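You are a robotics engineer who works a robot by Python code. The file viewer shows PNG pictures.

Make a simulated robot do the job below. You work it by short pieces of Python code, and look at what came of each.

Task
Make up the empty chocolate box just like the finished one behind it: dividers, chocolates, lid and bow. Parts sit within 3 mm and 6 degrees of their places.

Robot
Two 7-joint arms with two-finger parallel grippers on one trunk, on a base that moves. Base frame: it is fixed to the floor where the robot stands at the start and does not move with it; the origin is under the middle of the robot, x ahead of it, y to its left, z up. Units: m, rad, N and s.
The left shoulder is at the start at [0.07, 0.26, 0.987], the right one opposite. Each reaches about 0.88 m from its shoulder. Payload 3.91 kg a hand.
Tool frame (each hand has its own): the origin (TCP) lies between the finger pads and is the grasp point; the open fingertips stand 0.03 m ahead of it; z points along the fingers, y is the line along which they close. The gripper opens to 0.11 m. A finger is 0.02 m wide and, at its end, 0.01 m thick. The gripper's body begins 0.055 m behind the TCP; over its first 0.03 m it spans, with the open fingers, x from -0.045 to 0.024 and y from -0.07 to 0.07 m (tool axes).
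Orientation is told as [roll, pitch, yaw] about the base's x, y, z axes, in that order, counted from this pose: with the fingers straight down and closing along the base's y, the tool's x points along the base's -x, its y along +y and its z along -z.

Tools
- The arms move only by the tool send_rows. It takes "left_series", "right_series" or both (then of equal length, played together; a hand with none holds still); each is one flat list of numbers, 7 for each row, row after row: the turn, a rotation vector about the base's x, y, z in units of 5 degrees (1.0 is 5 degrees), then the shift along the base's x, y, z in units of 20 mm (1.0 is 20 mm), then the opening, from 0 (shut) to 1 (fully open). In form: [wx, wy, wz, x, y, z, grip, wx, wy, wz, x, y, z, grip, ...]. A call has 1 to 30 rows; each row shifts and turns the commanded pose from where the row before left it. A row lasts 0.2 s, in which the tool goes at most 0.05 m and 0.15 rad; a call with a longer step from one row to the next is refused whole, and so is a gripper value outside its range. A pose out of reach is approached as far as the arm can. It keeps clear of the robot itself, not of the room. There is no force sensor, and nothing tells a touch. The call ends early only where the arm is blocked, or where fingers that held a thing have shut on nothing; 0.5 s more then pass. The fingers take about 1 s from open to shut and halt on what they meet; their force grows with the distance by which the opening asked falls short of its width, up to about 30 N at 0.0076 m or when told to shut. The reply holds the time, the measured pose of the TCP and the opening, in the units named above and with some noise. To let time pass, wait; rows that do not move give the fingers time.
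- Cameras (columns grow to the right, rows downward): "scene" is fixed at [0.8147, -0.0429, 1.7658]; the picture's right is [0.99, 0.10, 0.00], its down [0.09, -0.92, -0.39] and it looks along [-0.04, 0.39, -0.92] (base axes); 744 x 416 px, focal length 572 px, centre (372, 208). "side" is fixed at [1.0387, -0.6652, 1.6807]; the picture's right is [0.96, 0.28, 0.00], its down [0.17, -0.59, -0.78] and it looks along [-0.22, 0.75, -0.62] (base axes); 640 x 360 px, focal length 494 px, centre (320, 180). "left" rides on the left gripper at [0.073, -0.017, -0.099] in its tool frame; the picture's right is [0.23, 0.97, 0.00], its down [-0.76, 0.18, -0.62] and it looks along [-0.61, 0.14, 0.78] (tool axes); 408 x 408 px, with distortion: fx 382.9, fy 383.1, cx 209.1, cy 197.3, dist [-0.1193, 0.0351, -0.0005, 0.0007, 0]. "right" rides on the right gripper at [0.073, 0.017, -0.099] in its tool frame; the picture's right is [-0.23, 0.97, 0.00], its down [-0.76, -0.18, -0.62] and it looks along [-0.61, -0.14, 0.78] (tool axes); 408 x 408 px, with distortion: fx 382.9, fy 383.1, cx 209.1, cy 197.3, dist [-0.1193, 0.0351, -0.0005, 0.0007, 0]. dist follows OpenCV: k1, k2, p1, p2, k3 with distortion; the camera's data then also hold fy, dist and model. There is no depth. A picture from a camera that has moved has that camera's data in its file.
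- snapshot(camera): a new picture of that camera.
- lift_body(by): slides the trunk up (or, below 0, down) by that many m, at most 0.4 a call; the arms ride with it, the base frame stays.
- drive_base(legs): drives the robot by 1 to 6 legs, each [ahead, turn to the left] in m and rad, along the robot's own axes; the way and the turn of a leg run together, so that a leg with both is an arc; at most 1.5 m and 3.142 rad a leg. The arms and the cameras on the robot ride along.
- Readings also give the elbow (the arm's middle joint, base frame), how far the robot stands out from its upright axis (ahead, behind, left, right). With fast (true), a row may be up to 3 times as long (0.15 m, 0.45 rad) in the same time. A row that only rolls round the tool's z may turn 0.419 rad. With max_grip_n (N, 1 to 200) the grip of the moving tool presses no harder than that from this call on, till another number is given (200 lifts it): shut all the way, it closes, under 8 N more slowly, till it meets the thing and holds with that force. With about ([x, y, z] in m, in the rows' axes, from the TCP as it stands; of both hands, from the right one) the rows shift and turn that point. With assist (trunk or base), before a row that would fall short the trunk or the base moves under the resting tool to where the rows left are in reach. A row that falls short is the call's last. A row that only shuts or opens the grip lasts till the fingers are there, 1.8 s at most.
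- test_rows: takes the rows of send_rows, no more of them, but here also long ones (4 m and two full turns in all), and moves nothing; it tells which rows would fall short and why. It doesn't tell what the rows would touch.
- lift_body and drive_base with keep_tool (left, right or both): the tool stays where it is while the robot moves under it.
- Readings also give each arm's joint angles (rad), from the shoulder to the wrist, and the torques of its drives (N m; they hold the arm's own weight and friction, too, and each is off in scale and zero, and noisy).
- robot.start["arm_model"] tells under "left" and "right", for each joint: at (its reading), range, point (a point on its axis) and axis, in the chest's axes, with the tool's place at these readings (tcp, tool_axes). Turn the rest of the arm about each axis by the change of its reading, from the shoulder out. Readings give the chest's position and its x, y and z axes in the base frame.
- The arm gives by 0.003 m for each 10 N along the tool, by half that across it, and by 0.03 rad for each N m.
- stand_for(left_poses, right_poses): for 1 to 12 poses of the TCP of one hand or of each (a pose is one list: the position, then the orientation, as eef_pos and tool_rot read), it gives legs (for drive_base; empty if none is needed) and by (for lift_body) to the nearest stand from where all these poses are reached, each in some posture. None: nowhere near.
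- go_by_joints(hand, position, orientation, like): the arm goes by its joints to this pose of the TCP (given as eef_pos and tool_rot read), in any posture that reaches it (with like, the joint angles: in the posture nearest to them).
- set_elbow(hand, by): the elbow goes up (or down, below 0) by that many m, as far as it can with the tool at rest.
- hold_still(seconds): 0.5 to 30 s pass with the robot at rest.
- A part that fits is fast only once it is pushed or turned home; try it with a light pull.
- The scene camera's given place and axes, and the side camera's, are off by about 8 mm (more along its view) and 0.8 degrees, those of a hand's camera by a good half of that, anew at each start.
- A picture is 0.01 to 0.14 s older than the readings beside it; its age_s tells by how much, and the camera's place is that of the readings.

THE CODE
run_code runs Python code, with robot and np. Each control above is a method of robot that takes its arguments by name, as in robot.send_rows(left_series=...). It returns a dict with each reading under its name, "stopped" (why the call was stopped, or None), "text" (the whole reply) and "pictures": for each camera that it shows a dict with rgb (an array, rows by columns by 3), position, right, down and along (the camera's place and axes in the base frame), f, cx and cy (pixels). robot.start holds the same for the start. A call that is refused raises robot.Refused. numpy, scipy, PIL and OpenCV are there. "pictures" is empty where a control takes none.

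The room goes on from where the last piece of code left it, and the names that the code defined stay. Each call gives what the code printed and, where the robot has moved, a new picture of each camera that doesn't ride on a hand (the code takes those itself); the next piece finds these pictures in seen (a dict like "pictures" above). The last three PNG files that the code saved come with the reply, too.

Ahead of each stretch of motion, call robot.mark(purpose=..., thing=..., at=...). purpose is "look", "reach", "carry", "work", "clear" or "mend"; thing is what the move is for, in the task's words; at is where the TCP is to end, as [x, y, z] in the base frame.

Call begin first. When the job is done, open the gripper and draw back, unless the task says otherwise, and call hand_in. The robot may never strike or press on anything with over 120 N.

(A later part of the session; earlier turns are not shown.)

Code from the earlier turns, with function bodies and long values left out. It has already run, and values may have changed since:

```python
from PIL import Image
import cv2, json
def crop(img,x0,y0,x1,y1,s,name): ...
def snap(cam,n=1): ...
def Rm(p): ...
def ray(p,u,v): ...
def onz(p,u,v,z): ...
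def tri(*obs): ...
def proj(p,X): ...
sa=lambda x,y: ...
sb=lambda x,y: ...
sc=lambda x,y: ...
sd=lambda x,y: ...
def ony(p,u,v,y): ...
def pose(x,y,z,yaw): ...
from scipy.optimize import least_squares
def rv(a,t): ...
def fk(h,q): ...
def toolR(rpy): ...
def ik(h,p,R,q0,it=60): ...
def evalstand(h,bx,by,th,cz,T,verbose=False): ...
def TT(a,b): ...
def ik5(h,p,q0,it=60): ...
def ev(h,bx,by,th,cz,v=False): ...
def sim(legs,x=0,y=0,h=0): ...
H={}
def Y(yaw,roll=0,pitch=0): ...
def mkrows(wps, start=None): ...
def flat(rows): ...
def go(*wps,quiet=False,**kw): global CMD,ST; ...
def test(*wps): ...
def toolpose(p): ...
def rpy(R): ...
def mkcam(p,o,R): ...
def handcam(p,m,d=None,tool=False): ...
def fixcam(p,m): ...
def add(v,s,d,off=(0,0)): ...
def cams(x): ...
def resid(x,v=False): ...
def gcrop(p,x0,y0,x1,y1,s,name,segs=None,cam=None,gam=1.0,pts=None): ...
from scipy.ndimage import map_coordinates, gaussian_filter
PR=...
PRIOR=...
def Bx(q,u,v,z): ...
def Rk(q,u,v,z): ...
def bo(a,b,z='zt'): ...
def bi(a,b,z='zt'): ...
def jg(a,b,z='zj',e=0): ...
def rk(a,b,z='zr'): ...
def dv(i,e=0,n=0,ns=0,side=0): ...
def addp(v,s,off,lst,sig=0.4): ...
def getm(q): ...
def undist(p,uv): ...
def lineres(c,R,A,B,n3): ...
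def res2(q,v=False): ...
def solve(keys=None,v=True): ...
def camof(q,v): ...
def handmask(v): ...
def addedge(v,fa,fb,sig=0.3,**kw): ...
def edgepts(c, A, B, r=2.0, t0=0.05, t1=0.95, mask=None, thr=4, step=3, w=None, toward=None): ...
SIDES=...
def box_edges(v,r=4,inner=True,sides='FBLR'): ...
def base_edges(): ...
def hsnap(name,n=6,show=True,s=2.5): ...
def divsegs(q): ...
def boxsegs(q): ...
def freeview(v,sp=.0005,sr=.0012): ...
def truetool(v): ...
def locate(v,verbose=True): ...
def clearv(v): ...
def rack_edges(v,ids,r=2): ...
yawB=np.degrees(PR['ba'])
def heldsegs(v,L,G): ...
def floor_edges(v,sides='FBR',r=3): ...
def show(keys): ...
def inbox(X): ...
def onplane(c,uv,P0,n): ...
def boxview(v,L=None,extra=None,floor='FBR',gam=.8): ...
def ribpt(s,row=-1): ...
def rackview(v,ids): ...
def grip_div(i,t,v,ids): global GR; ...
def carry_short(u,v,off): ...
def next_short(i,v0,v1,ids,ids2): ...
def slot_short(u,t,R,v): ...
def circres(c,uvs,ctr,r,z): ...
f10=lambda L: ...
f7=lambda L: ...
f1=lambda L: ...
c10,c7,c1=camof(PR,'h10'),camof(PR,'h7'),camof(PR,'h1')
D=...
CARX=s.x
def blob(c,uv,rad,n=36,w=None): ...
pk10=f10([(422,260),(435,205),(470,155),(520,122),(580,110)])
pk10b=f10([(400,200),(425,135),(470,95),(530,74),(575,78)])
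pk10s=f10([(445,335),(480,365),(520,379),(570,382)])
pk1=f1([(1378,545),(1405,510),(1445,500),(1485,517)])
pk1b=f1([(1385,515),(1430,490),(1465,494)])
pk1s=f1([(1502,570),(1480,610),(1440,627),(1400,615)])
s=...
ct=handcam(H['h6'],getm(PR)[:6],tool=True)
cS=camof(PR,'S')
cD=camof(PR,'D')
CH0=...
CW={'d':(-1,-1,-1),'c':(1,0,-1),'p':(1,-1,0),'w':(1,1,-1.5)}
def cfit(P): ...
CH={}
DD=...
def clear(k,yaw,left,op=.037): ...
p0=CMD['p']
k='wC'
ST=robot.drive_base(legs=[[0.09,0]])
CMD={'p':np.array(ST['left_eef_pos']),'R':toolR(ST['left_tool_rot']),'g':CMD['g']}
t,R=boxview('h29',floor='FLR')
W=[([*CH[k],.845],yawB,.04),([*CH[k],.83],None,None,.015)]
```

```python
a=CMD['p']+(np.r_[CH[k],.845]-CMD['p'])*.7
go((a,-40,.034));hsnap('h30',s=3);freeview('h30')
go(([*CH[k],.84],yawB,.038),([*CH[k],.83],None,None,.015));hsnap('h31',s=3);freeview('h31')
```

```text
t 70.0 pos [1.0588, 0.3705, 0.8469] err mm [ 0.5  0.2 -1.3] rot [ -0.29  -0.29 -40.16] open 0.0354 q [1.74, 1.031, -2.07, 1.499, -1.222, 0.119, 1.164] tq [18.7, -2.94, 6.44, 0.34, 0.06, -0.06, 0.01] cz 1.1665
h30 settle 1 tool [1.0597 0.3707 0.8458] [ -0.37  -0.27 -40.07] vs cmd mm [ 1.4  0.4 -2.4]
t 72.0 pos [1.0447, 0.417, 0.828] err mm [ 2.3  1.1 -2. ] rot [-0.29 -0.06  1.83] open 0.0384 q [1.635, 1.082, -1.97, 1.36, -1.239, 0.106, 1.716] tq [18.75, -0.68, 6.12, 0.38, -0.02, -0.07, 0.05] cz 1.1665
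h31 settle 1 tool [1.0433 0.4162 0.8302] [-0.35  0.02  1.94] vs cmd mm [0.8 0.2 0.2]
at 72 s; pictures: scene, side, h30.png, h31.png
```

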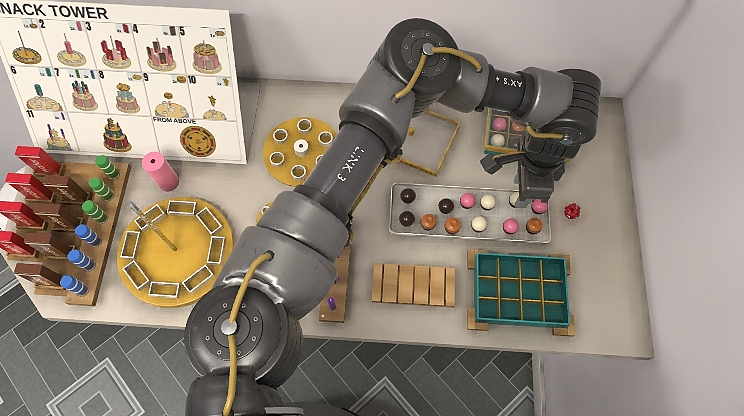

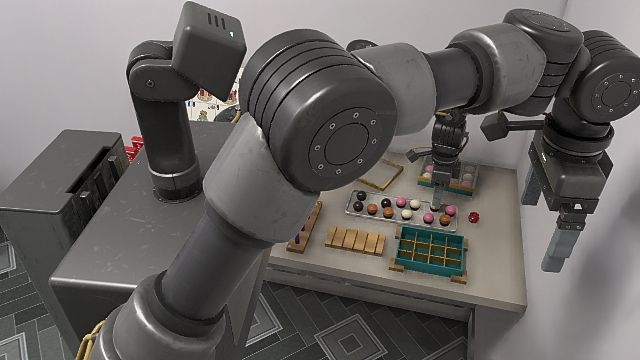

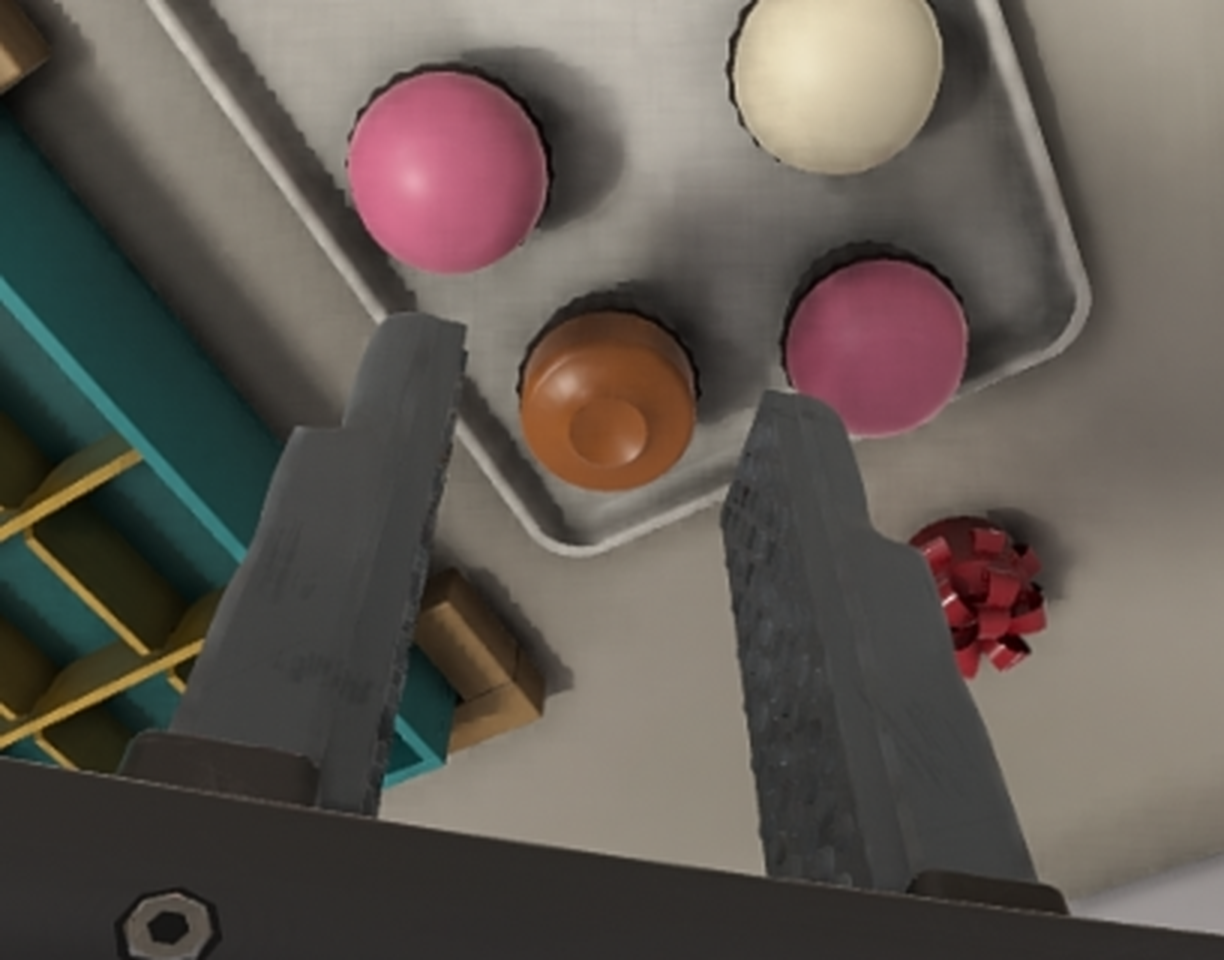

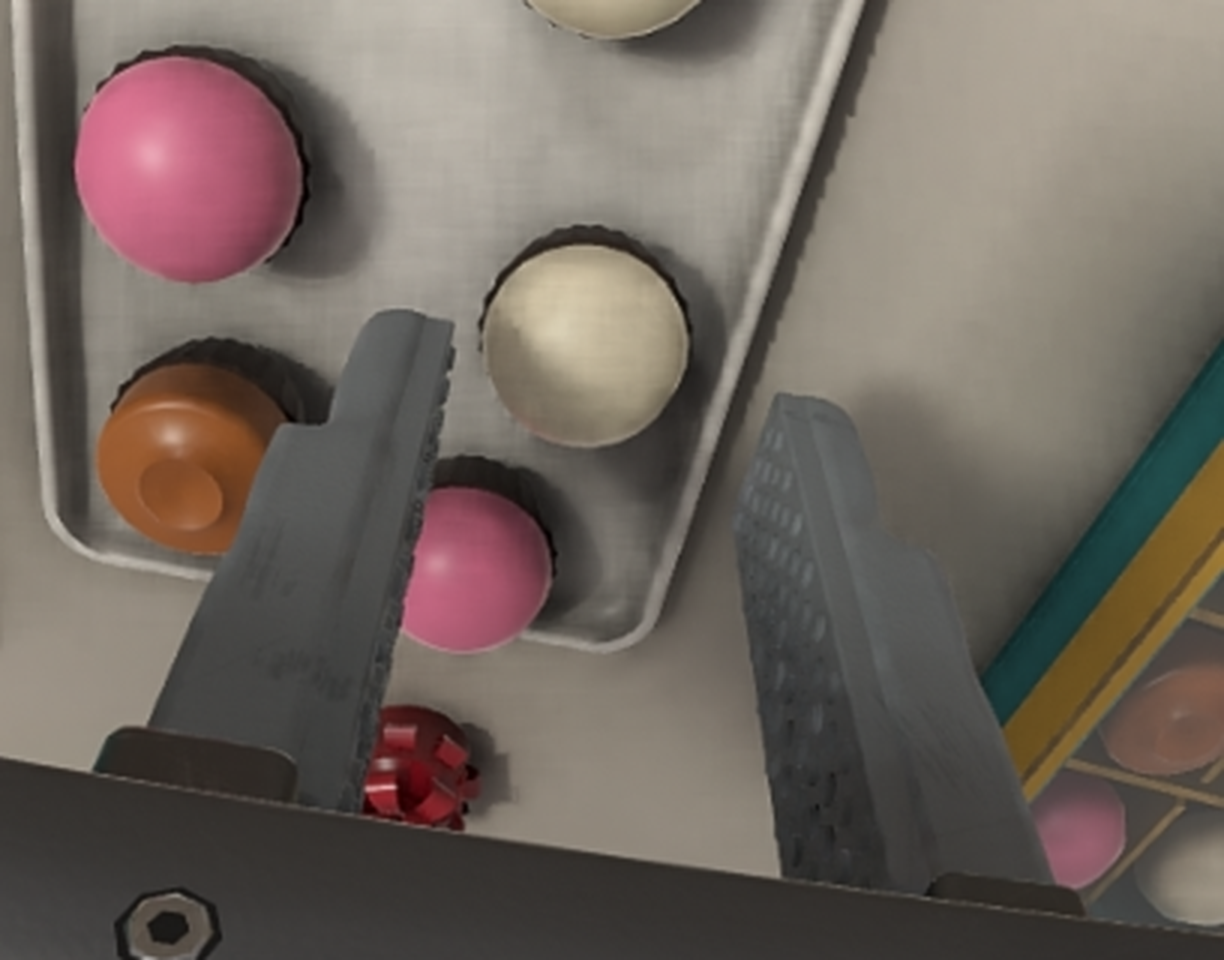

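```python
box_edges('h30',r=3,sides='BR');locate('h30')
SH=dict(R=.0135,zc=.774,z1=.778,hd=.009,z2=.785)
def profile(kind,S):
    if kind=='c': a=np.linspace(0,np.pi/2,5);return np.r_[S['zc'],S['z2']-.0015+.0015*np.sin(a)],np.r_[S['R'],S['R']-.0015+.0015*np.cos(a)]
    a=np.linspace(0,np.pi/2,14);return np.r_[S['zc'],S['z1']+S['hd']*np.sin(a)],np.r_[S['R'],S['R']*np.cos(a)]
def outline(c,xy,kind,S,dz=0):
    z,r=profile(kind,S);a=np.linspace(0,2*np.pi,72,endpoint=False)
    X=np.stack([xy[0]+np.outer(r,np.cos(a)),xy[1]+np.outer(r,np.sin(a)),np.outer(z+dz,a*0+1)],-1).reshape(-1,3)
    return cv2.convexHull(proj(c,X).astype(np.float32))[:,0].astype(float)
def silres(c,n3,xy,kind,S,dz=0):
    z,r=profile(kind,S);zz=np.r_[np.linspace(z[0],z[1],8)[:-1],z[1:]];r=np.interp(zz,z,r) if z[1]>z[0] else np.r_[[r[0]]*7,r[1:]];zz=zz+dz
    d=n3@Rm(c).T;o=c['position'];Q=o[:2]+d[:,None,:2]*((zz[None]-o[2])/d[:,2:3])[...,None]
    return (np.linalg.norm(Q-xy,axis=2)-r).min(1)
CW={'d':(-1,-1,-1),'c':(1.5,0,-1.5),'p':(1.5,-1.5,0),'w':(2,1,-2.6)}
def silpts(v,xy,kind,rr=7,dz=0,c=None,n=48):
    c=c or camof(PR,v);ol=outline(c,xy,kind,SH,dz);m=(ol.min(0)+ol.max(0))/2;an=np.arctan2(*(ol-m).T[::-1]);rad=np.linalg.norm(ol-m,axis=1)
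    im=c['frgb']@np.array(CW[kind],float);mask=handmask(v);out=[]
    for a in np.linspace(-np.pi,np.pi,n,endpoint=False):
        r0=np.interp(a,an,rad,period=2*np.pi);s=np.arange(r0-rr-.7,r0+rr+.7,.1);d=np.array([np.cos(a),np.sin(a)]);pp=m+s[:,None]*d-.5
        if pp.min()<1 or pp.max()>406 or mask[pp[:,1].astype(int),pp[:,0].astype(int)].any(): continue
        pr=map_coordinates(im,[pp[:,1],pp[:,0]],order=1);g=pr[:-14]-pr[14:];j=g.argmax()
        if 0<j<len(g)-1 and g[j]>15: out.append(m+s[j+7]*d)
    return np.array(out).reshape(-1,2)
ks=['pB','wC','pC','cC']
for it in range(2):
    SO=[(v,k,silpts(v,CH[k],k[0],8 if it==0 and v!='h1' else 3)) for v in('h30','h31','h10','h7','h6','h1') for k in ks];SO=[(v,k,u,undist(H[v],u)) for v,k,u in SO if len(u)>8]
    CC={v:camof(PR,v) for v in set(o[0] for o in SO)}
    def f(x):
        S=dict(zip(SH,x[:5]));CC['h31']=handcam(H['h31'],getm(PR)[:6],np.array([PRIOR[f'h31_{i}'][0] for i in range(6)])+np.r_[x[13:16],0,0,0])
        return np.r_[np.concatenate([silres(CC[v],n3,x[5+2*ks.index(k):7+2*ks.index(k)],k[0],S)/.0003 for v,k,u,n3 in SO]),x[13:16]/.0005]
    s=least_squares(f,np.r_[list(SH.values()),np.ravel([CH[k] for k in ks]),0,0,0],x_scale=1e-3,loss='soft_l1',diff_step=1e-6)
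    SH=dict(zip(SH,s.x[:5]));CH.update(zip(ks,s.x[5:13].reshape(4,2)));print(SH,s.x[5:],np.median(np.abs(s.fun))*.3)
ims=[gcrop(H[v],0,0,408,280,2.2,None,pts=np.vstack([outline(CC[v],CH[k],k[0],SH)[::2] for k in ks])) for v in('h30','h31','h10','h1')]
Image.fromarray(np.vstack([np.hstack(ims[:2]),np.hstack(ims[2:])])).save('a.png')
# base of the cup
for c,u,k in [(c10,D[0][1],'cC'),(c7,D[3][1],'cC'),(c10,pk10b,'pB'),(CC['h31'],np.array([(465,456),(510,465)])/3,'pC'),(CC['h31'],np.array([(590,226)])/3,'wC'),(CC['h31'],np.array([(220,338),(265,350)])/3,'cC')]:
    print(k,[(z,circres(c,u,CH[k],0,z).mean().round(1)) for z in(.760,.762,.764,.766)])
```

```text
edges [(31, -0.03)]
h30 true tool [1.0593 0.3696 0.8468] [ -0.35  -0.29 -40.11] vs cmd [ 1.  -0.7 -1.4] vs prior [ 0.  -1.1  0.4 -0.3  0.1  0.1]
{'R': np.float64(0.01377434565489478), 'zc': np.float64(0.7770781638843796), 'z1': np.float64(0.7795741761942706), 'hd': np.float64(0.012047055115853914), 'z2': np.float64(0.7869452339454178)} [ 1.0322  0.3584  1.043   0.4132  1.0852  0.4038  1.0746  0.3625 -0.0001 -0.0008  0.0001] 0.15623093569849814
{'R': np.float64(0.013721088672178342), 'zc': np.float64(0.7770056258553605), 'z1': np.float64(0.7797907543926574), 'hd': np.float64(0.011969631410505626), 'z2': np.float64(0.7869202056564394)} [ 1.0322  0.3584  1.043   0.4131  1.0852  0.4038  1.0746  0.3625 -0.0001 -0.0008  0.0001] 0.17048556607214202
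cC [(0.76, np.float64(9.3)), (0.762, np.float64(10.2)), (0.764, np.float64(11.2)), (0.766, np.float64(12.4))]
cC [(0.76, np.float64(8.9)), (0.762, np.float64(9.8)), (0.764, np.float64(10.9)), (0.766, np.float64(12.1))]
pB [(0.76, np.float64(9.6)), (0.762, np.float64(10.4)), (0.764, np.float64(11.3)), (0.766, np.float64(12.4))]
pC [(0.76, np.float64(9.1)), (0.762, np.float64(10.3)), (0.764, np.float64(11.4)), (0.766, np.float64(12.6))]
wC [(0.76, np.float64(9.9)), (0.762, np.float64(10.6)), (0.764, np.float64(11.4)), (0.766, np.float64(12.1))]
cC [(0.76, np.float64(9.5)), (0.762, np.float64(10.6)), (0.764, np.float64(11.7)), (0.766, np.float64(12.8))]
at 72 s; pictures: a.png
```

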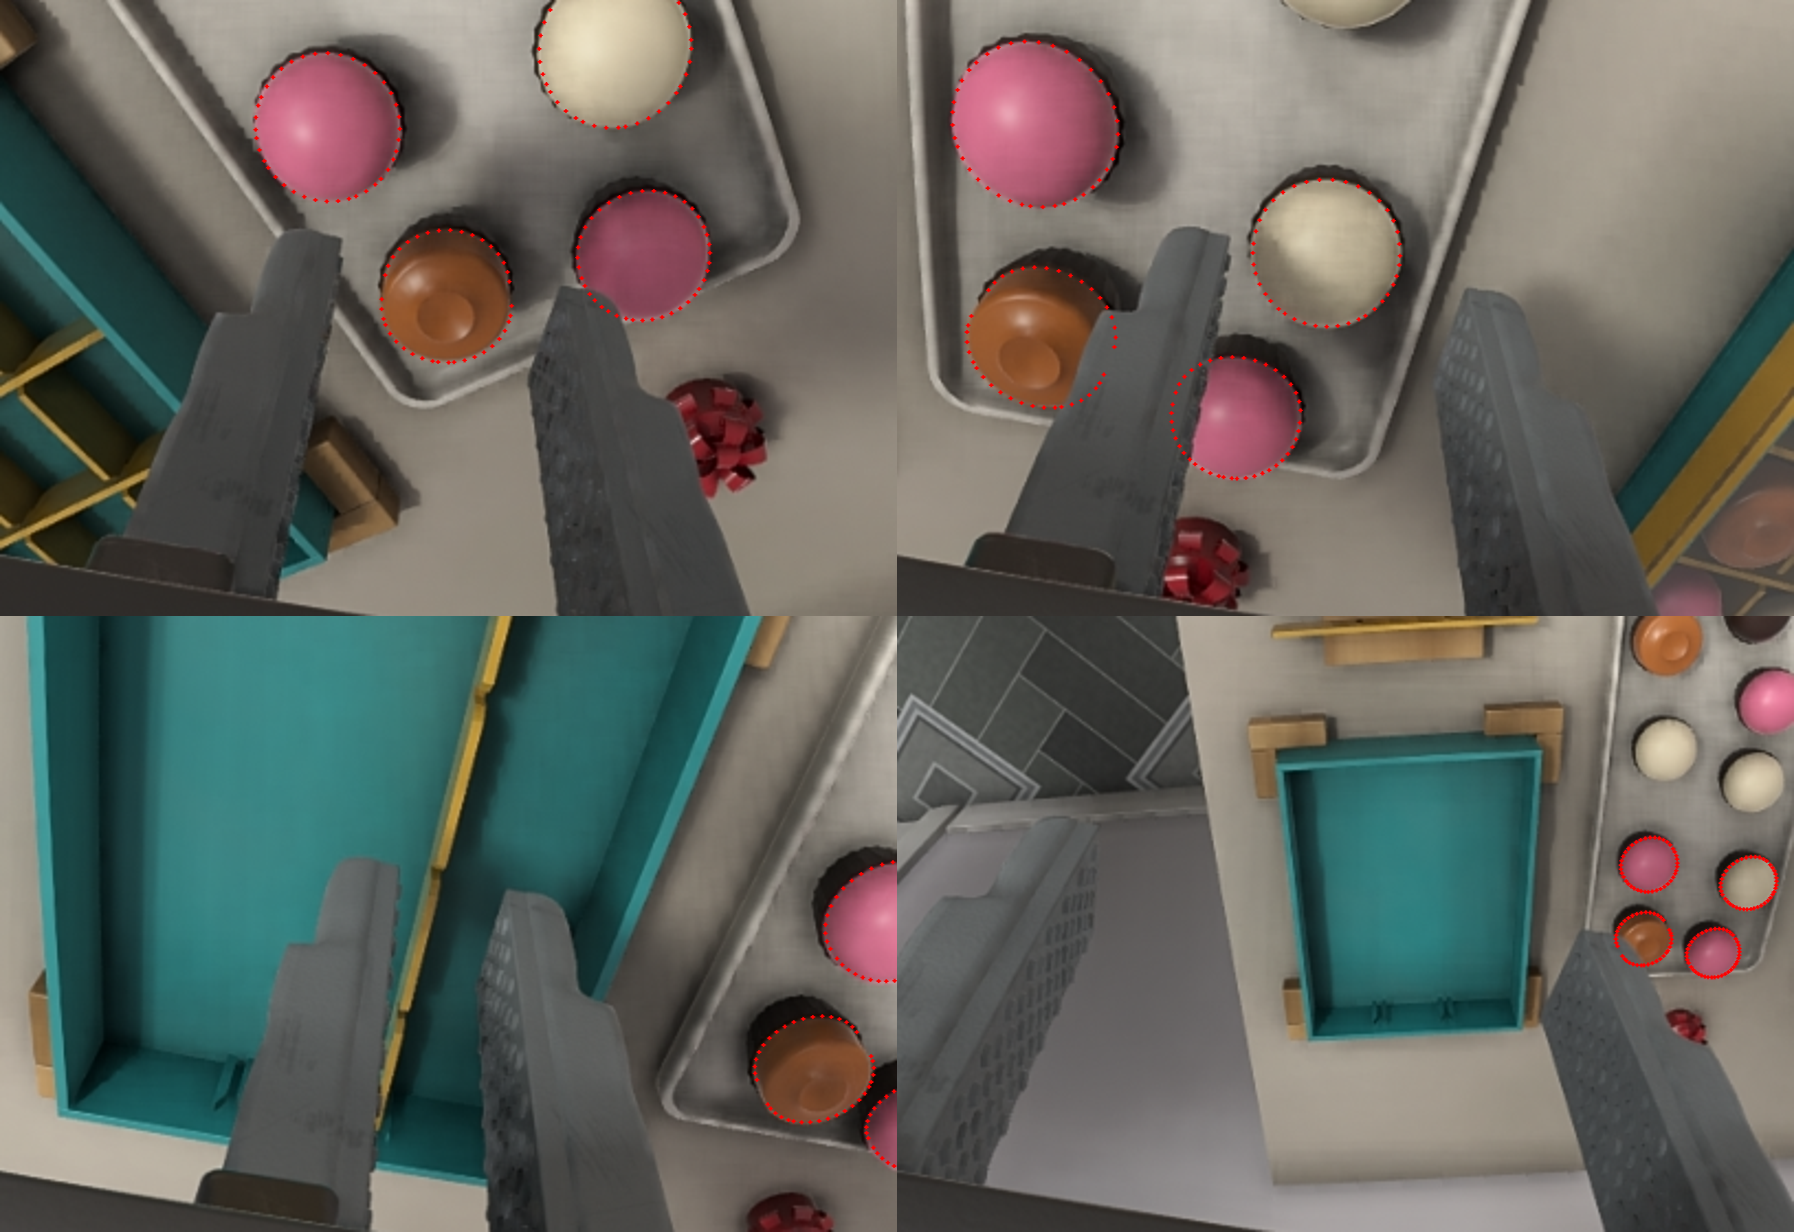

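```python
for j in CH:
    if j not in ks: CH[j]=CH[j]+({'c':[0,-.0035],'d':[0,-.0015]}.get(j[0],[.0002,-.0026]))
ZB=.766;ZG=.807
NAME={'d':'dark chocolate','c':'caramel chocolate','p':'pink chocolate','w':'white chocolate'}
def chocfit(v,xy,kind,dz=0,r0=9,c=None):
    c=c or camof(PR,v)
    for rr in(r0,3):
        u=silpts(v,xy,kind,rr,dz,c)
        if len(u)<8: return None,0,0
        n3=undist(c,u);ex=.0007 if kind=='d' else 0
        s=least_squares(lambda x:(silres(c,n3,x,kind,SH,dz)-ex)/.0002,xy,x_scale=1e-3,loss='cauchy' if rr==3 else 'soft_l1',diff_step=1e-6);xy=s.x
    return xy,len(u),round(float(np.median(np.abs(s.fun))*.2),2)
def cell(col,row): return Bx(PR,(col-1.5)*.038,{'B':.038,'M':0,'F':-.038}[row],0)[:2]
NV=[32]
def nv(): NV[0]+=1;return f'h{NV[0]}'
OFF=np.array([-.0005,.0005,.0008])   # command minus true place
def pick_down(k,v,zg=ZG):
    t,R=truetool(v);xy,n,e=chocfit(v,CH[k],k[0]);print(k,'seen',xy,n,e,'shift',((xy-CH[k])*1000).round(1))
    assert np.linalg.norm(xy-CH[k])<.005 and n>20 and e<.5
    d=xy-t[:2];p0=CMD['p'];CH[k]=xy
    go(([*(p0[:2]+d),p0[2]-.008],None,None,.01),([*(p0[:2]+d),zg+OFF[2]],None,None,.008),(None,None,0),max_grip_n=10)
    assert .02<ST['left_opening']<.031
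    return ST['left_eef_pos'][2]
def grid_edges(v,r=1.5):
    for s in(-1,1):
        for w in(-.019,.019):
            for col in range(4): addedge(v,lambda q,a=(col-2)*.038+.005,b=w+s*.0011:Bx(q,a,b,.7805),lambda q,a=(col-1)*.038-.005,b=w+s*.0011:Bx(q,a,b,.7805),r=r,sig=1.0,thr=10)
def boxview2(v,show=True):
    p=hsnap(v,show=False);freeview(v,.0007,.0012);c=camof(PR,v)
    far=''.join(k for k,(a,b,o) in SIDES.items() if (c['position']-(bo(*a)(PR)+bo(*b)(PR))/2)@np.array(o)<-.003)
    box_edges(v,r=6,inner=False,sides=far);locate(v,False);clearv(v);box_edges(v,r=2);return locate(v)
def carry_choc(k,col,row,yaw,zg=ZG,zh=.838):
    global HG
    xy=cell(col,row);robot.mark(purpose='carry',thing=NAME[k[0]],at=[*xy,.813]);p0=CMD['p'];a=xy+OFF[:2];d=a-p0[:2];d/=np.linalg.norm(d)
    go((p0+[0,0,.012],None,None,.012),([*(p0[:2]+d*.002),.838],None,None,.02),([*(p0[:2]+d*.016),.848],None,None,.02),([*(a-d*.012),.848],yaw,None,.036),([*a,zh],None,None,.016))
    v=nv();t,R=boxview2(v);dz=t[2]-zg
    h,n,e=chocfit(v,t[:2]+R[:2,2]*.03,k[0],dz,r0=6)
    if h is None: h=t[:2]
    HG=R.T@(np.r_[h,t[2]-.03]-t);HG[1]=0;print('in hand',(R.T@(np.r_[h,t[2]-.03]-t)*1000).round(1),n,e,'to cell mm',((xy-(t+R@HG)[:2])*1000).round(1))
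    gcrop(H[v],0,0,408,300,2.5,'hover.png',boxsegs(PR),camof(PR,v),gam=.8,pts=outline(camof(PR,v),h,k[0],SH,dz)[::2])
    return t,R
CMD['R']=rv([1,0,0],np.radians(-.2))@CMD['R']
print(pick_down('wC','h31'))
t,R=carry_choc('wC',3,'M',yawB)
```

```text
wC seen [1.0432 0.4138] 43 0.13 shift [0.2 0.7]
t 74.2 pos [1.0424, 0.4148, 0.8073] err mm [ 0.8  1.6 -0.5] rot [-0.52  0.06  1.83] open 0.0277 q [1.607, 1.07, -2.016, 1.354, -1.168, 0.112, 1.73] tq [18.48, -1.16, 5.58, -0.03, 0.1, -0.03, 0.05] cz 1.1661
0.8073
t 76.5 pos [1.1072, 0.2425, 0.8361] err mm [ 0.7  1.2 -1.9] rot [-0.17  0.06  1.78] open 0.0277 q [1.658, 0.806, -1.969, 1.63, -1.23, 0.044, 2.246] tq [22.15, -0.21, 6.71, 0.45, 0.18, 0.05, 0.04] cz 1.1663
h33 settle 1 tool [1.107  0.2413 0.8355] [-0.22  0.06  1.9 ] vs cmd mm [ 0.6  0.1 -2.5]
edges [(22, -0.29), (50, 0.27), (55, 0.14), (84, -0.14), (3, 0.0), (6, 0.1)]
h33 true tool [1.1037 0.2412 0.8367] [-0.19  0.08  1.81] vs cmd [-2.8 -0.  -1.3] vs prior [-3.4 -0.7  1.   0.   0.5 -0.5]
in hand [-0.5 -0.  30. ] 19 0.07 to cell mm [ 2.8 -0.4]
at 77 s; pictures: scene, side, hover.png
```

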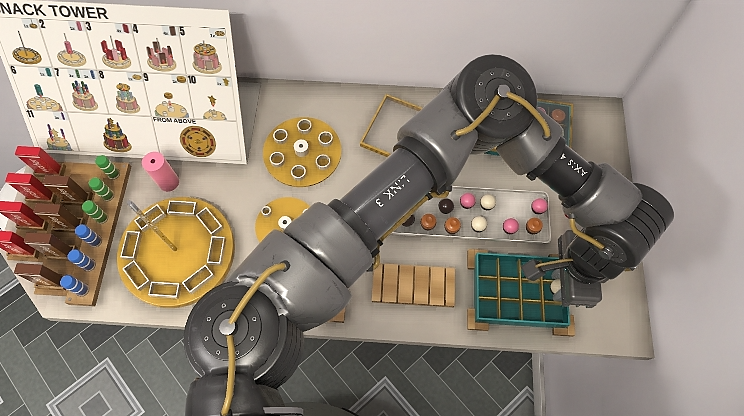

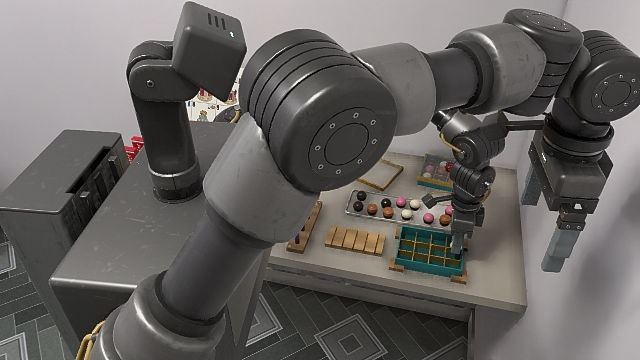

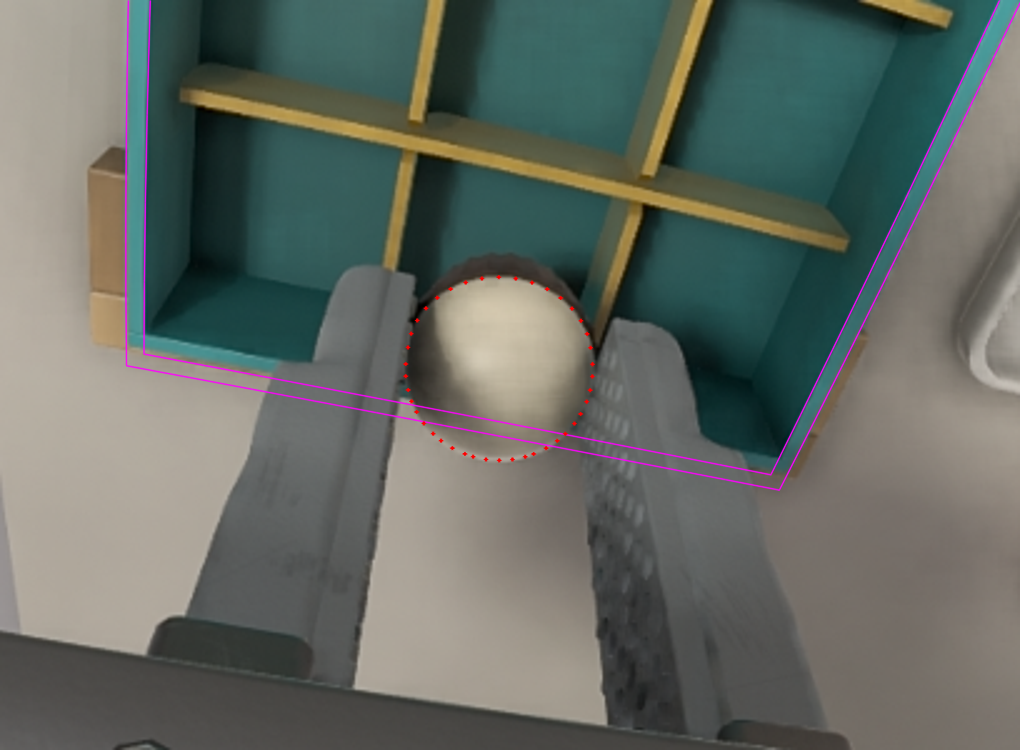

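```python
FILLED={}
ROWS='FMB'
def grid_edges(v,r=4):
    cp=inbox(camof(PR,v)['position']);Rb=rv([0,0,1],PR['ba'])
    for j,w in enumerate((-.0187,.0191)):
        s=1 if w>cp[1] else -1
        if abs(w-cp[1])<.0015: continue
        for col in range(4):
            if (col,ROWS[j+(s>0)]) in FILLED: continue
            addedge(v,lambda q,a=(col-2)*.038+.005,b=w+s*.0011:Bx(q,a,b,.7805),lambda q,a=(col-1)*.038-.012,b=w+s*.0011:Bx(q,a,b,.7805),r=r,sig=.7,thr=12,w=(1,0,-1),toward=Rb@[0,-s,0],step=2)
    for j,u in enumerate((-.038,0,.038)):
        s=1 if u>cp[0] else -1
        if abs(u-cp[0])<.0015: continue
        for row in range(3):
            if (j+(s>0),ROWS[row]) in FILLED: continue
            addedge(v,lambda q,a=(row-1.5)*.038+.01,b=u+s*.0011:Bx(q,b,a,.7805),lambda q,a=(row-.5)*.038-.008,b=u+s*.0011:Bx(q,b,a,.7805),r=r,sig=.7,thr=12,w=(1,0,-1),toward=Rb@[-s,0,0],step=2)
_hm=handmask;HELD=[False]
def handmask(v):
    m=_hm(v)
    if HELD[0]: m=cv2.circle(m.astype(np.uint8),(200,143),48,1,-1)>0
    return m
def locbox(v,held=True):
    HELD[0]=held;clearv(v)
    for i in range(6): PR.pop(f'{v}_{i}',None)
    freeview(v,.0006,.0012)
    for i,b in enumerate((.0004,-.0006,.0005)): PRIOR[f'{v}_{i}']=(PRIOR[f'{v}_{i}'][0]+b,.0006);PR[f'{v}_{i}']+=b
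    c=camof(PR,v)
    for r in(5,2):
        clearv(v);grid_edges(v,r)
        for k,(a,b,o) in SIDES.items():
            if (c['position']-(bo(*a)(PR)+bo(*b)(PR))/2)@np.array(o)<-.003: addedge(v,bo(*a),bo(*b),r=r,w=(1,-.5,-.3),toward=o,t0=.03,t1=.97,thr=12,step=2)
            if r==2: addedge(v,bi(*a),bi(*b),r=1.5,w=(-.5,1,0),toward=o,thr=8)
        t,R=locate(v,r==2)
    HELD[0]=False
    assert max(abs(PR[f'{v}_{i}']-PRIOR[f'{v}_{i}'][0]) for i in range(3))<.0022
    return t,R
def boxview2(v,held=True): hsnap(v,show=False);return locbox(v,held)
t,R=locbox('h33');print((cell(3,'M')-(t+R@HG)[:2])*1000)
```

```text
edges [(11, 0.03), (13, -0.02), (23, -0.37), (13, -0.36), (4, 0.12), (23, -0.29), (22, -0.33), (20, -0.32), (48, -0.34), (46, 0.35), (79, 0.2), (80, -0.08), (15, -0.11), (8, 0.34)]
h33 true tool [1.1078 0.2413 0.8367] [-0.16  0.07  1.75] vs cmd [ 1.4  0.  -1.3] vs prior [ 0.3 -0.   0.4  0.7  0.2 -1.6]
[-1.3809 -0.4812]
at 77 s; pictures: none, as the robot has not moved
```

```python
RES={}
def place_choc(k,col,row,t,R,zp,nxt=None):
    xy=cell(col,row);d=xy-(t+R@HG)[:2];p0=CMD['p'];assert np.abs(d).max()<.004
    z=p0[2]+zp-t[2];a=p0[:2]+d
    go(([*a,p0[2]-.008],None,None,.01),([*a,z],None,None,.007))
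    robot.mark(purpose='clear',thing=NAME[k[0]],at=[*a,.836])
    go((None,None,.0325),([*a,z+.008],None,.034,.01),([*a,.838],None,.037,.02),quiet=True)
    FILLED[(col,row)]=k;v=nv();t,R=boxview2(v,False)
    h,n,e=chocfit(v,xy,k[0],PR['zf']-ZB,r0=9);RES[(col,row)]=(h-xy)*1000;print('PLACED',k,col,row,'off mm',((h-xy)*1000).round(1),n,e)
    gcrop(H[v],0,0,408,300,2.5,'placed.png',boxsegs(PR),camof(PR,v),gam=.8,pts=outline(camof(PR,v),xy,k[0],SH,PR['zf']-ZB)[::2])
place_choc('wC',3,'M',t,R,.8125)
```

```text
t 77.7 pos [1.1067, 0.2409, 0.8117] err mm [ 1.6  0.1 -2.1] rot [-0.29  0.06  1.78] open 0.0277 q [1.607, 0.801, -1.972, 1.607, -1.192, 0.016, 2.232] tq [22.35, -0.23, 6.39, 0.84, 0.15, -0.13, 0.07] cz 1.1663
h34 settle 1 tool [1.1057 0.2403 0.8369] [0.05 0.03 1.86] vs cmd mm [ 0.6 -0.4 -1.1]
edges [(12, 0.1), (11, 0.05), (24, -0.36), (20, -0.34), (11, -0.21), (23, -0.49), (20, -0.5), (47, -0.42), (51, 0.36), (74, 0.22), (78, -0.05), (47, -0.08), (28, 0.4)]
h34 true tool [1.1062 0.2405 0.8375] [0.06 0.04 1.78] vs cmd [ 1.2 -0.2 -0.5] vs prior [ 0.3  0.5  0.7  0.1  0.4 -0.7]
PLACED wC 3 M off mm [0.9 0.8] 48 0.39
at 79 s; pictures: scene, side, placed.png
```

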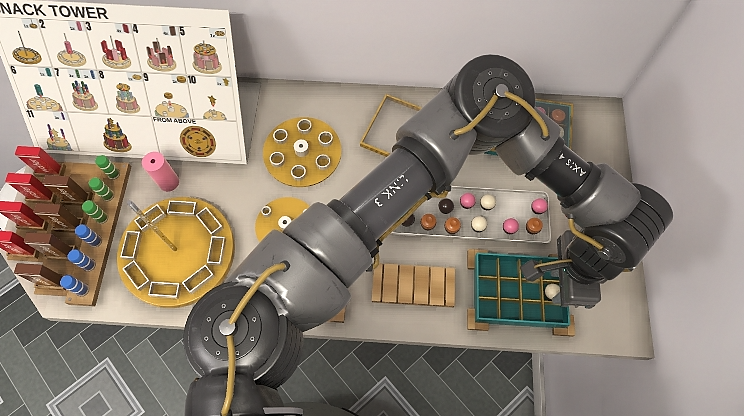

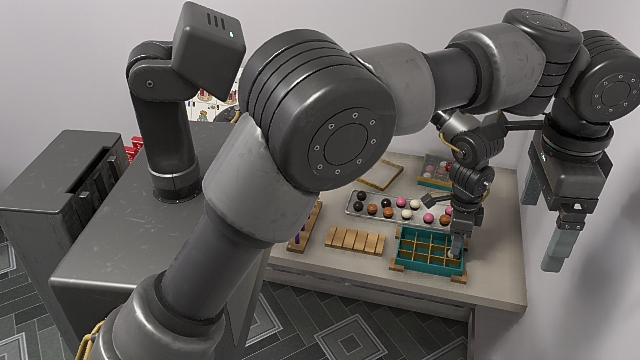

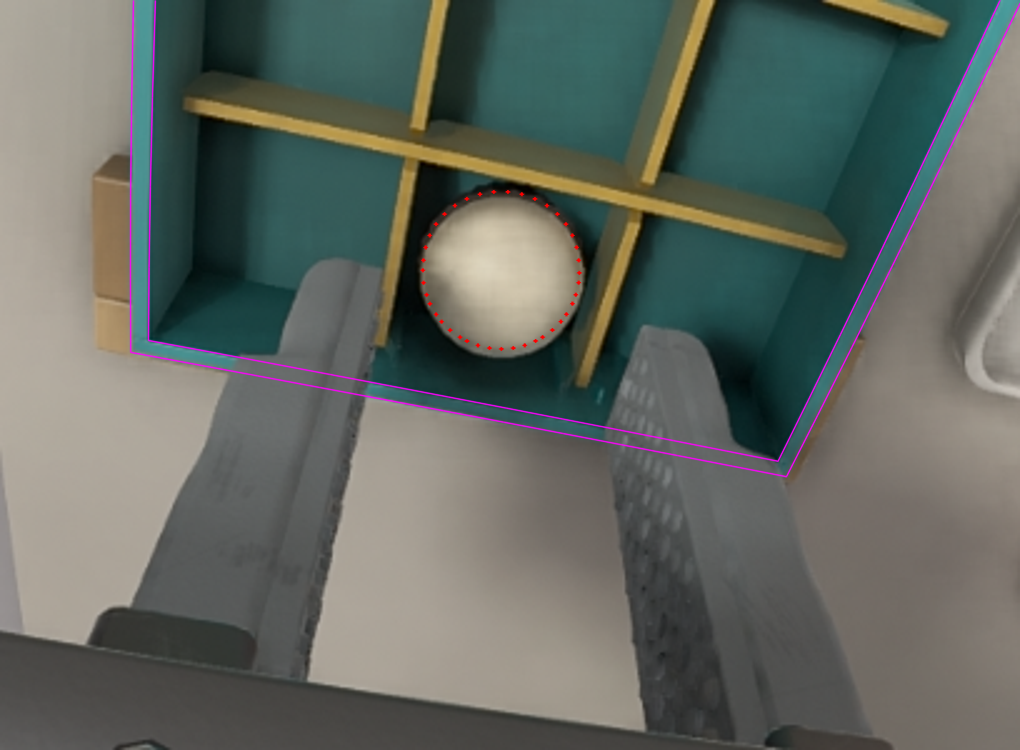

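```python
def fit3(v,xy,kind,dz):
    c=camof(PR,v);u=silpts(v,xy,kind,4,dz,c);n3=undist(c,u)
    s=least_squares(lambda x:silres(c,n3,x[:2],kind,SH,x[2])/.0002,np.r_[xy,dz],x_scale=1e-3,loss='cauchy',diff_step=1e-6);return s.x,np.median(np.abs(s.fun))*.2
x,e=fit3('h34',cell(3,'M')+[.0009,.0005],'w',-.003);print((x-np.r_[cell(3,'M'),0])*1000,e)
OFF=np.array([-.001,.0002,.001])
def reach_choc(k,yaw,op=.037):
    a=CH[k]+OFF[:2];p0=CMD['p'];d=a-p0[:2];d/=np.linalg.norm(d)
    robot.mark(purpose='reach',thing=NAME[k[0]],at=[*CH[k],ZG])
    go(([*(a-d*.01),.839],yaw,op,.04),([*a,.832],None,None,.015),quiet=True)
    v=nv();hsnap(v,show=False);freeview(v)
    gcrop(H[v],0,0,408,300,2,'pick.png',pts=outline(camof(PR,v),CH[k],k[0],SH)[::2]);return v
def do_choc(k,col,row,yaw,zp,zg=ZG,yawp=None):
    left=[j for j in CH if j not in FILLED.values()];yawp=yaw if yawp is None else yawp
    cl=clear(k,yawp,left);print('clearance',round(cl*1000,1));assert cl>.002
    v=reach_choc(k,yawp);pick_down(k,v,zg);t,R=carry_choc(k,col,row,yaw,zg);place_choc(k,col,row,t,R,zp)
do_choc('pB',0,'M',yawB,.8125)
x,e=fit3(f'h{NV[0]}',cell(0,'M')+RES[(0,'M')]/1000,'p',-.003);print((x-np.r_[cell(0,'M'),0])*1000,e)
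```

```text
[-0.6743  0.0431  1.0405] 0.060858672375306046
clearance 21.3
h35 settle 1 tool [1.0316 0.3599 0.8311] [0.02 0.06 1.87] vs cmd mm [ 0.4  1.3 -0.9]
pB seen [1.0314 0.3593] 48 0.08 shift [-0.7  0.9]
t 82.8 pos [1.0322, 0.3591, 0.8057] err mm [ 0.9  1.1 -2.3] rot [-0.06  0.06  1.78] open 0.0273 q [1.644, 1.077, -2.054, 1.592, -1.154, 0.028, 1.941] tq [18.32, -1.36, 6.35, 0.56, -0.03, 0.1, -0.01] cz 1.1664
t 84.6 pos [0.9927, 0.2378, 0.8356] err mm [ 0.7  0.7 -2.4] rot [0.06 0.   1.89] open 0.0273 q [1.658, 1.042, -1.979, 2.07, -1.257, -0.117, 2.429] tq [16.72, -0.52, 5.8, 1.39, 0.14, 0.07, 0.05] cz 1.1714
h36 settle 1 tool [0.9932 0.2372 0.8374] [-0.02 -0.09  1.95] vs cmd mm [ 1.2  0.1 -0.6]
edges [(13, 0.17), (13, -0.35), (6, -0.51), (12, -0.32), (3, -0.26), (5, 0.04), (17, 0.57), (8, 0.37), (65, -0.27), (36, 0.3), (29, 0.27), (15, -0.08), (85, -0.11)]
h36 true tool [0.9944 0.2375 0.8367] [0.03 0.06 1.8 ] vs cmd [ 2.4  0.4 -1.3] vs prior [ 1.1  0.6 -0.3  0.2  1.9 -2.2]
in hand [ 0.7  0.  30. ] 27 0.14 to cell mm [-0.7 -0.6]
t 85.7 pos [0.9926, 0.2377, 0.8124] err mm [ 1.2  1.1 -1.4] rot [-0.06  0.    1.78] open 0.0273 q [1.599, 1.033, -1.986, 2.035, -1.21, -0.159, 2.4] tq [17.28, -0.01, 5.88, 2.19, 0.09, 0.0, 0.05] cz 1.1714
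h37 settle 1 tool [0.9923 0.2364 0.8382] [-0.06  0.05  1.89] vs cmd mm [ 1.  -0.1  0.2]
edges [(13, 0.21), (20, -0.46), (15, -0.39), (12, -0.32), (3, -0.37), (19, -0.06), (17, 0.41), (5, 0.38), (14, 0.19), (48, -0.39), (18, 0.47), (23, 0.24), (11, -0.04), (85, -0.1)]
h37 true tool [0.9938 0.2374 0.8381] [-0.05  0.12  1.82] vs cmd [2.4 0.8 0.1] vs prior [ 1.1  0.7 -0.1  0.1  1.7 -1.3]
PLACED pB 0 M off mm [0.6 0.6] 45 0.27
[-1.2572  0.1421  0.2809] 0.11909150637473032
at 87 s; pictures: scene, side, pick.png, hover.png, placed.png
```

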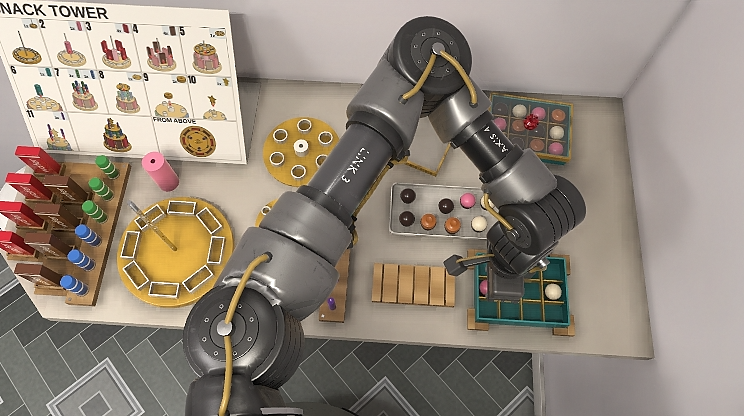

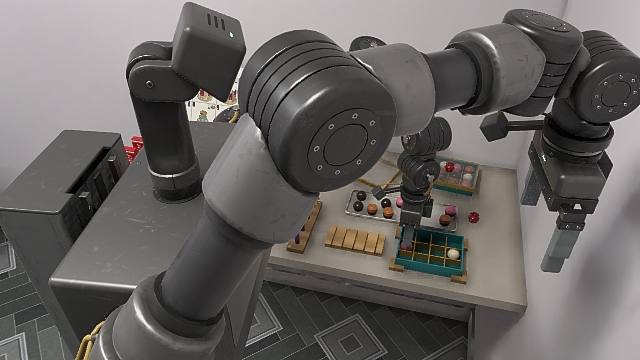

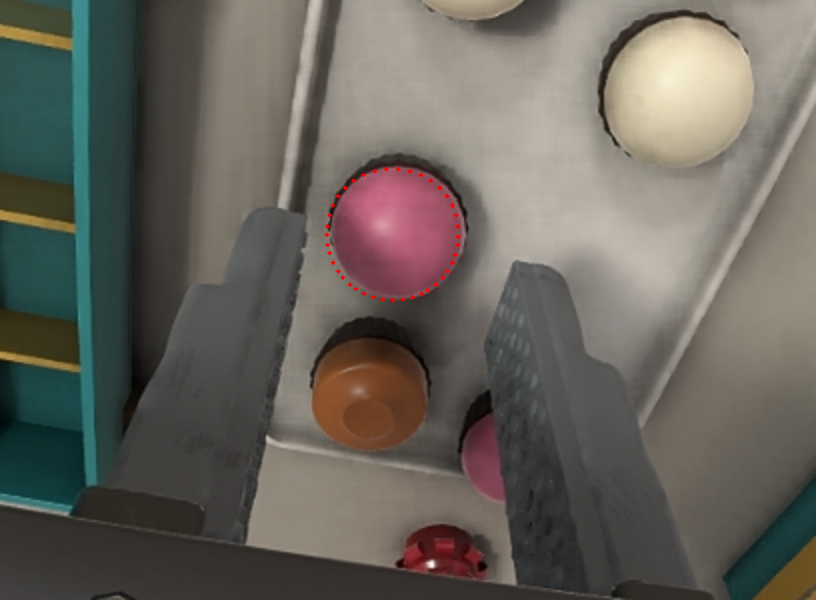

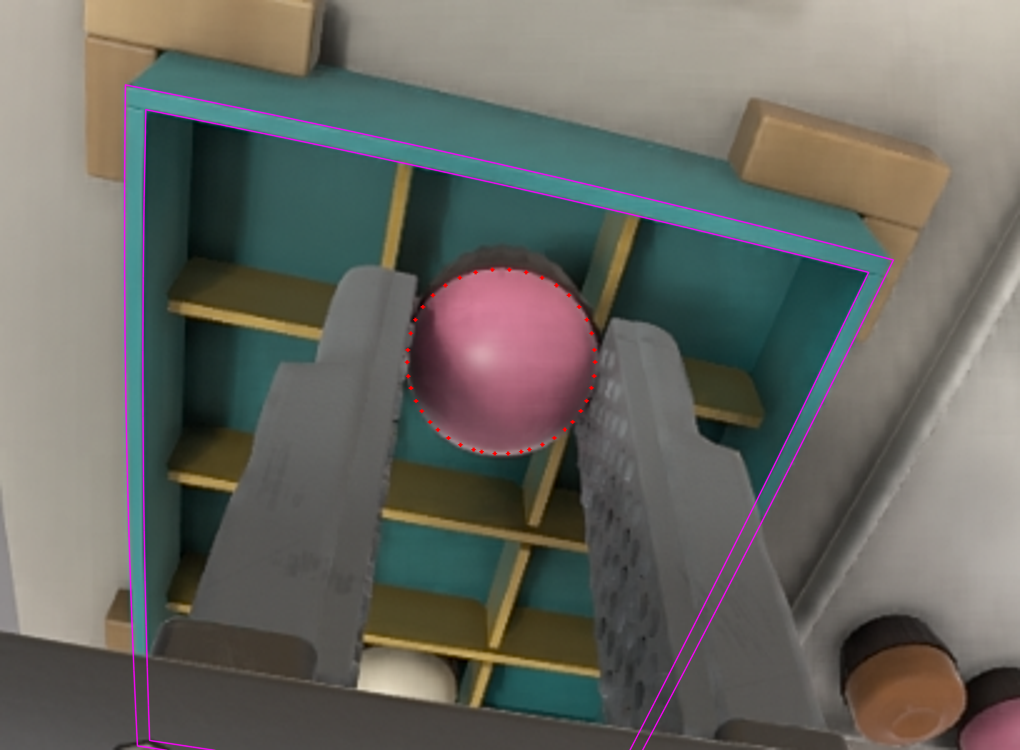

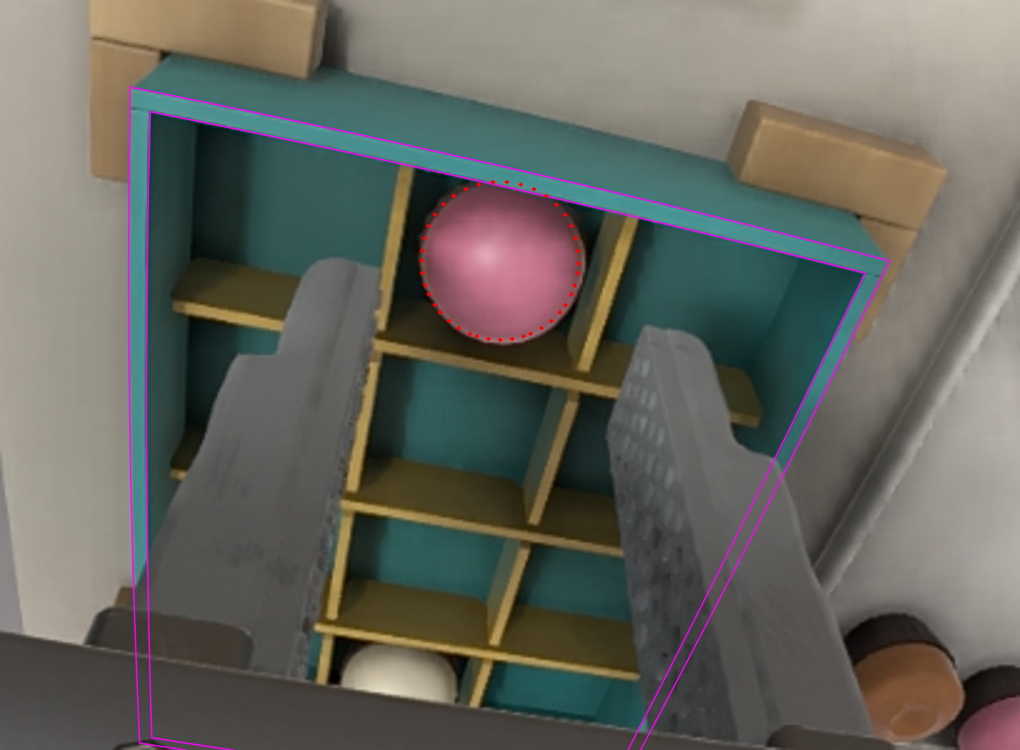

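```python
OFF=np.array([-.0015,-.0003,.001])
do_choc('cA',1,'M',yawB,.8125,zg=.8105)
```

```text
clearance 8.1
h38 settle 1 tool [0.88   0.3496 0.8321] [-0.08  0.04  1.82] vs cmd mm [ 1.9 -0.1  0.1]
cA seen [0.8794 0.3511] 46 0.12 shift [-0.2  1.2]
t 90.6 pos [0.8787, 0.3531, 0.8103] err mm [ 1.2  1.8 -1.2] rot [-0.06  0.06  1.89] open 0.0274 q [1.651, 1.482, -2.025, 2.047, -1.232, -0.159, 1.967] tq [9.72, -0.79, 6.18, 1.77, 0.08, 0.09, -0.05] cz 1.1659
t 92.9 pos [1.0303, 0.2389, 0.8362] err mm [ 0.8  1.  -1.8] rot [-0.06  0.06  1.89] open 0.0274 q [1.677, 0.967, -1.979, 1.943, -1.25, -0.056, 2.384] tq [18.64, -1.14, 6.55, 1.34, 0.13, -0.07, -0.02] cz 1.1661
h39 settle 1 tool [1.0311 0.2383 0.838 ] [-0.07  0.15  1.98] vs cmd mm [ 1.6  0.4 -0. ]
edges [(11, 0.25), (13, 0.2), (23, -0.4), (13, -0.32), (6, -0.26), (12, -0.2), (23, -0.47), (22, -0.27), (20, -0.02), (5, 0.51), (87, -0.35), (62, 0.25), (74, 0.28), (43, -0.05), (12, -0.02), (25, 0.18)]
h39 true tool [1.0318 0.238  0.8379] [-0.05  0.29  1.82] vs cmd [ 2.3  0.1 -0.1] vs prior [ 0.7  0.1  0.3  0.1  3.3 -2. ]
in hand [-0.5 -0.1 30. ] 27 0.07 to cell mm [-1.1  0.2]
t 94.1 pos [1.0297, 0.2387, 0.8115] err mm [ 1.3  0.6 -1.1] rot [-0.06  0.06  1.89] open 0.0274 q [1.614, 0.958, -1.986, 1.909, -1.203, -0.098, 2.354] tq [18.41, -0.5, 6.41, 1.5, 0.18, -0.02, 0.06] cz 1.1661
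h40 settle 1 tool [1.0288 0.2398 0.8378] [-0.1   0.08  1.78] vs cmd mm [ 0.4  1.7 -0.2]
edges [(14, 0.07), (10, 0.24), (25, -0.55), (20, -0.26), (15, -0.02), (12, 0.14), (23, 0.83), (20, -0.44), (18, 1.02), (5, 0.51), (71, -0.34), (47, 0.25), (64, 0.24), (36, -0.04), (15, -0.19)]
h40 true tool [1.0298 0.2382 0.8373] [-0.05  0.13  1.61] vs cmd [ 1.4  0.1 -0.7] vs prior [ 0.4 -0.7 -0.9  0.4  1.1 -2.9]
PLACED cA 1 M off mm [ 5.1 -0.5] 45 0.13
at 95 s; pictures: scene, side, pick.png, hover.png, placed.png
```

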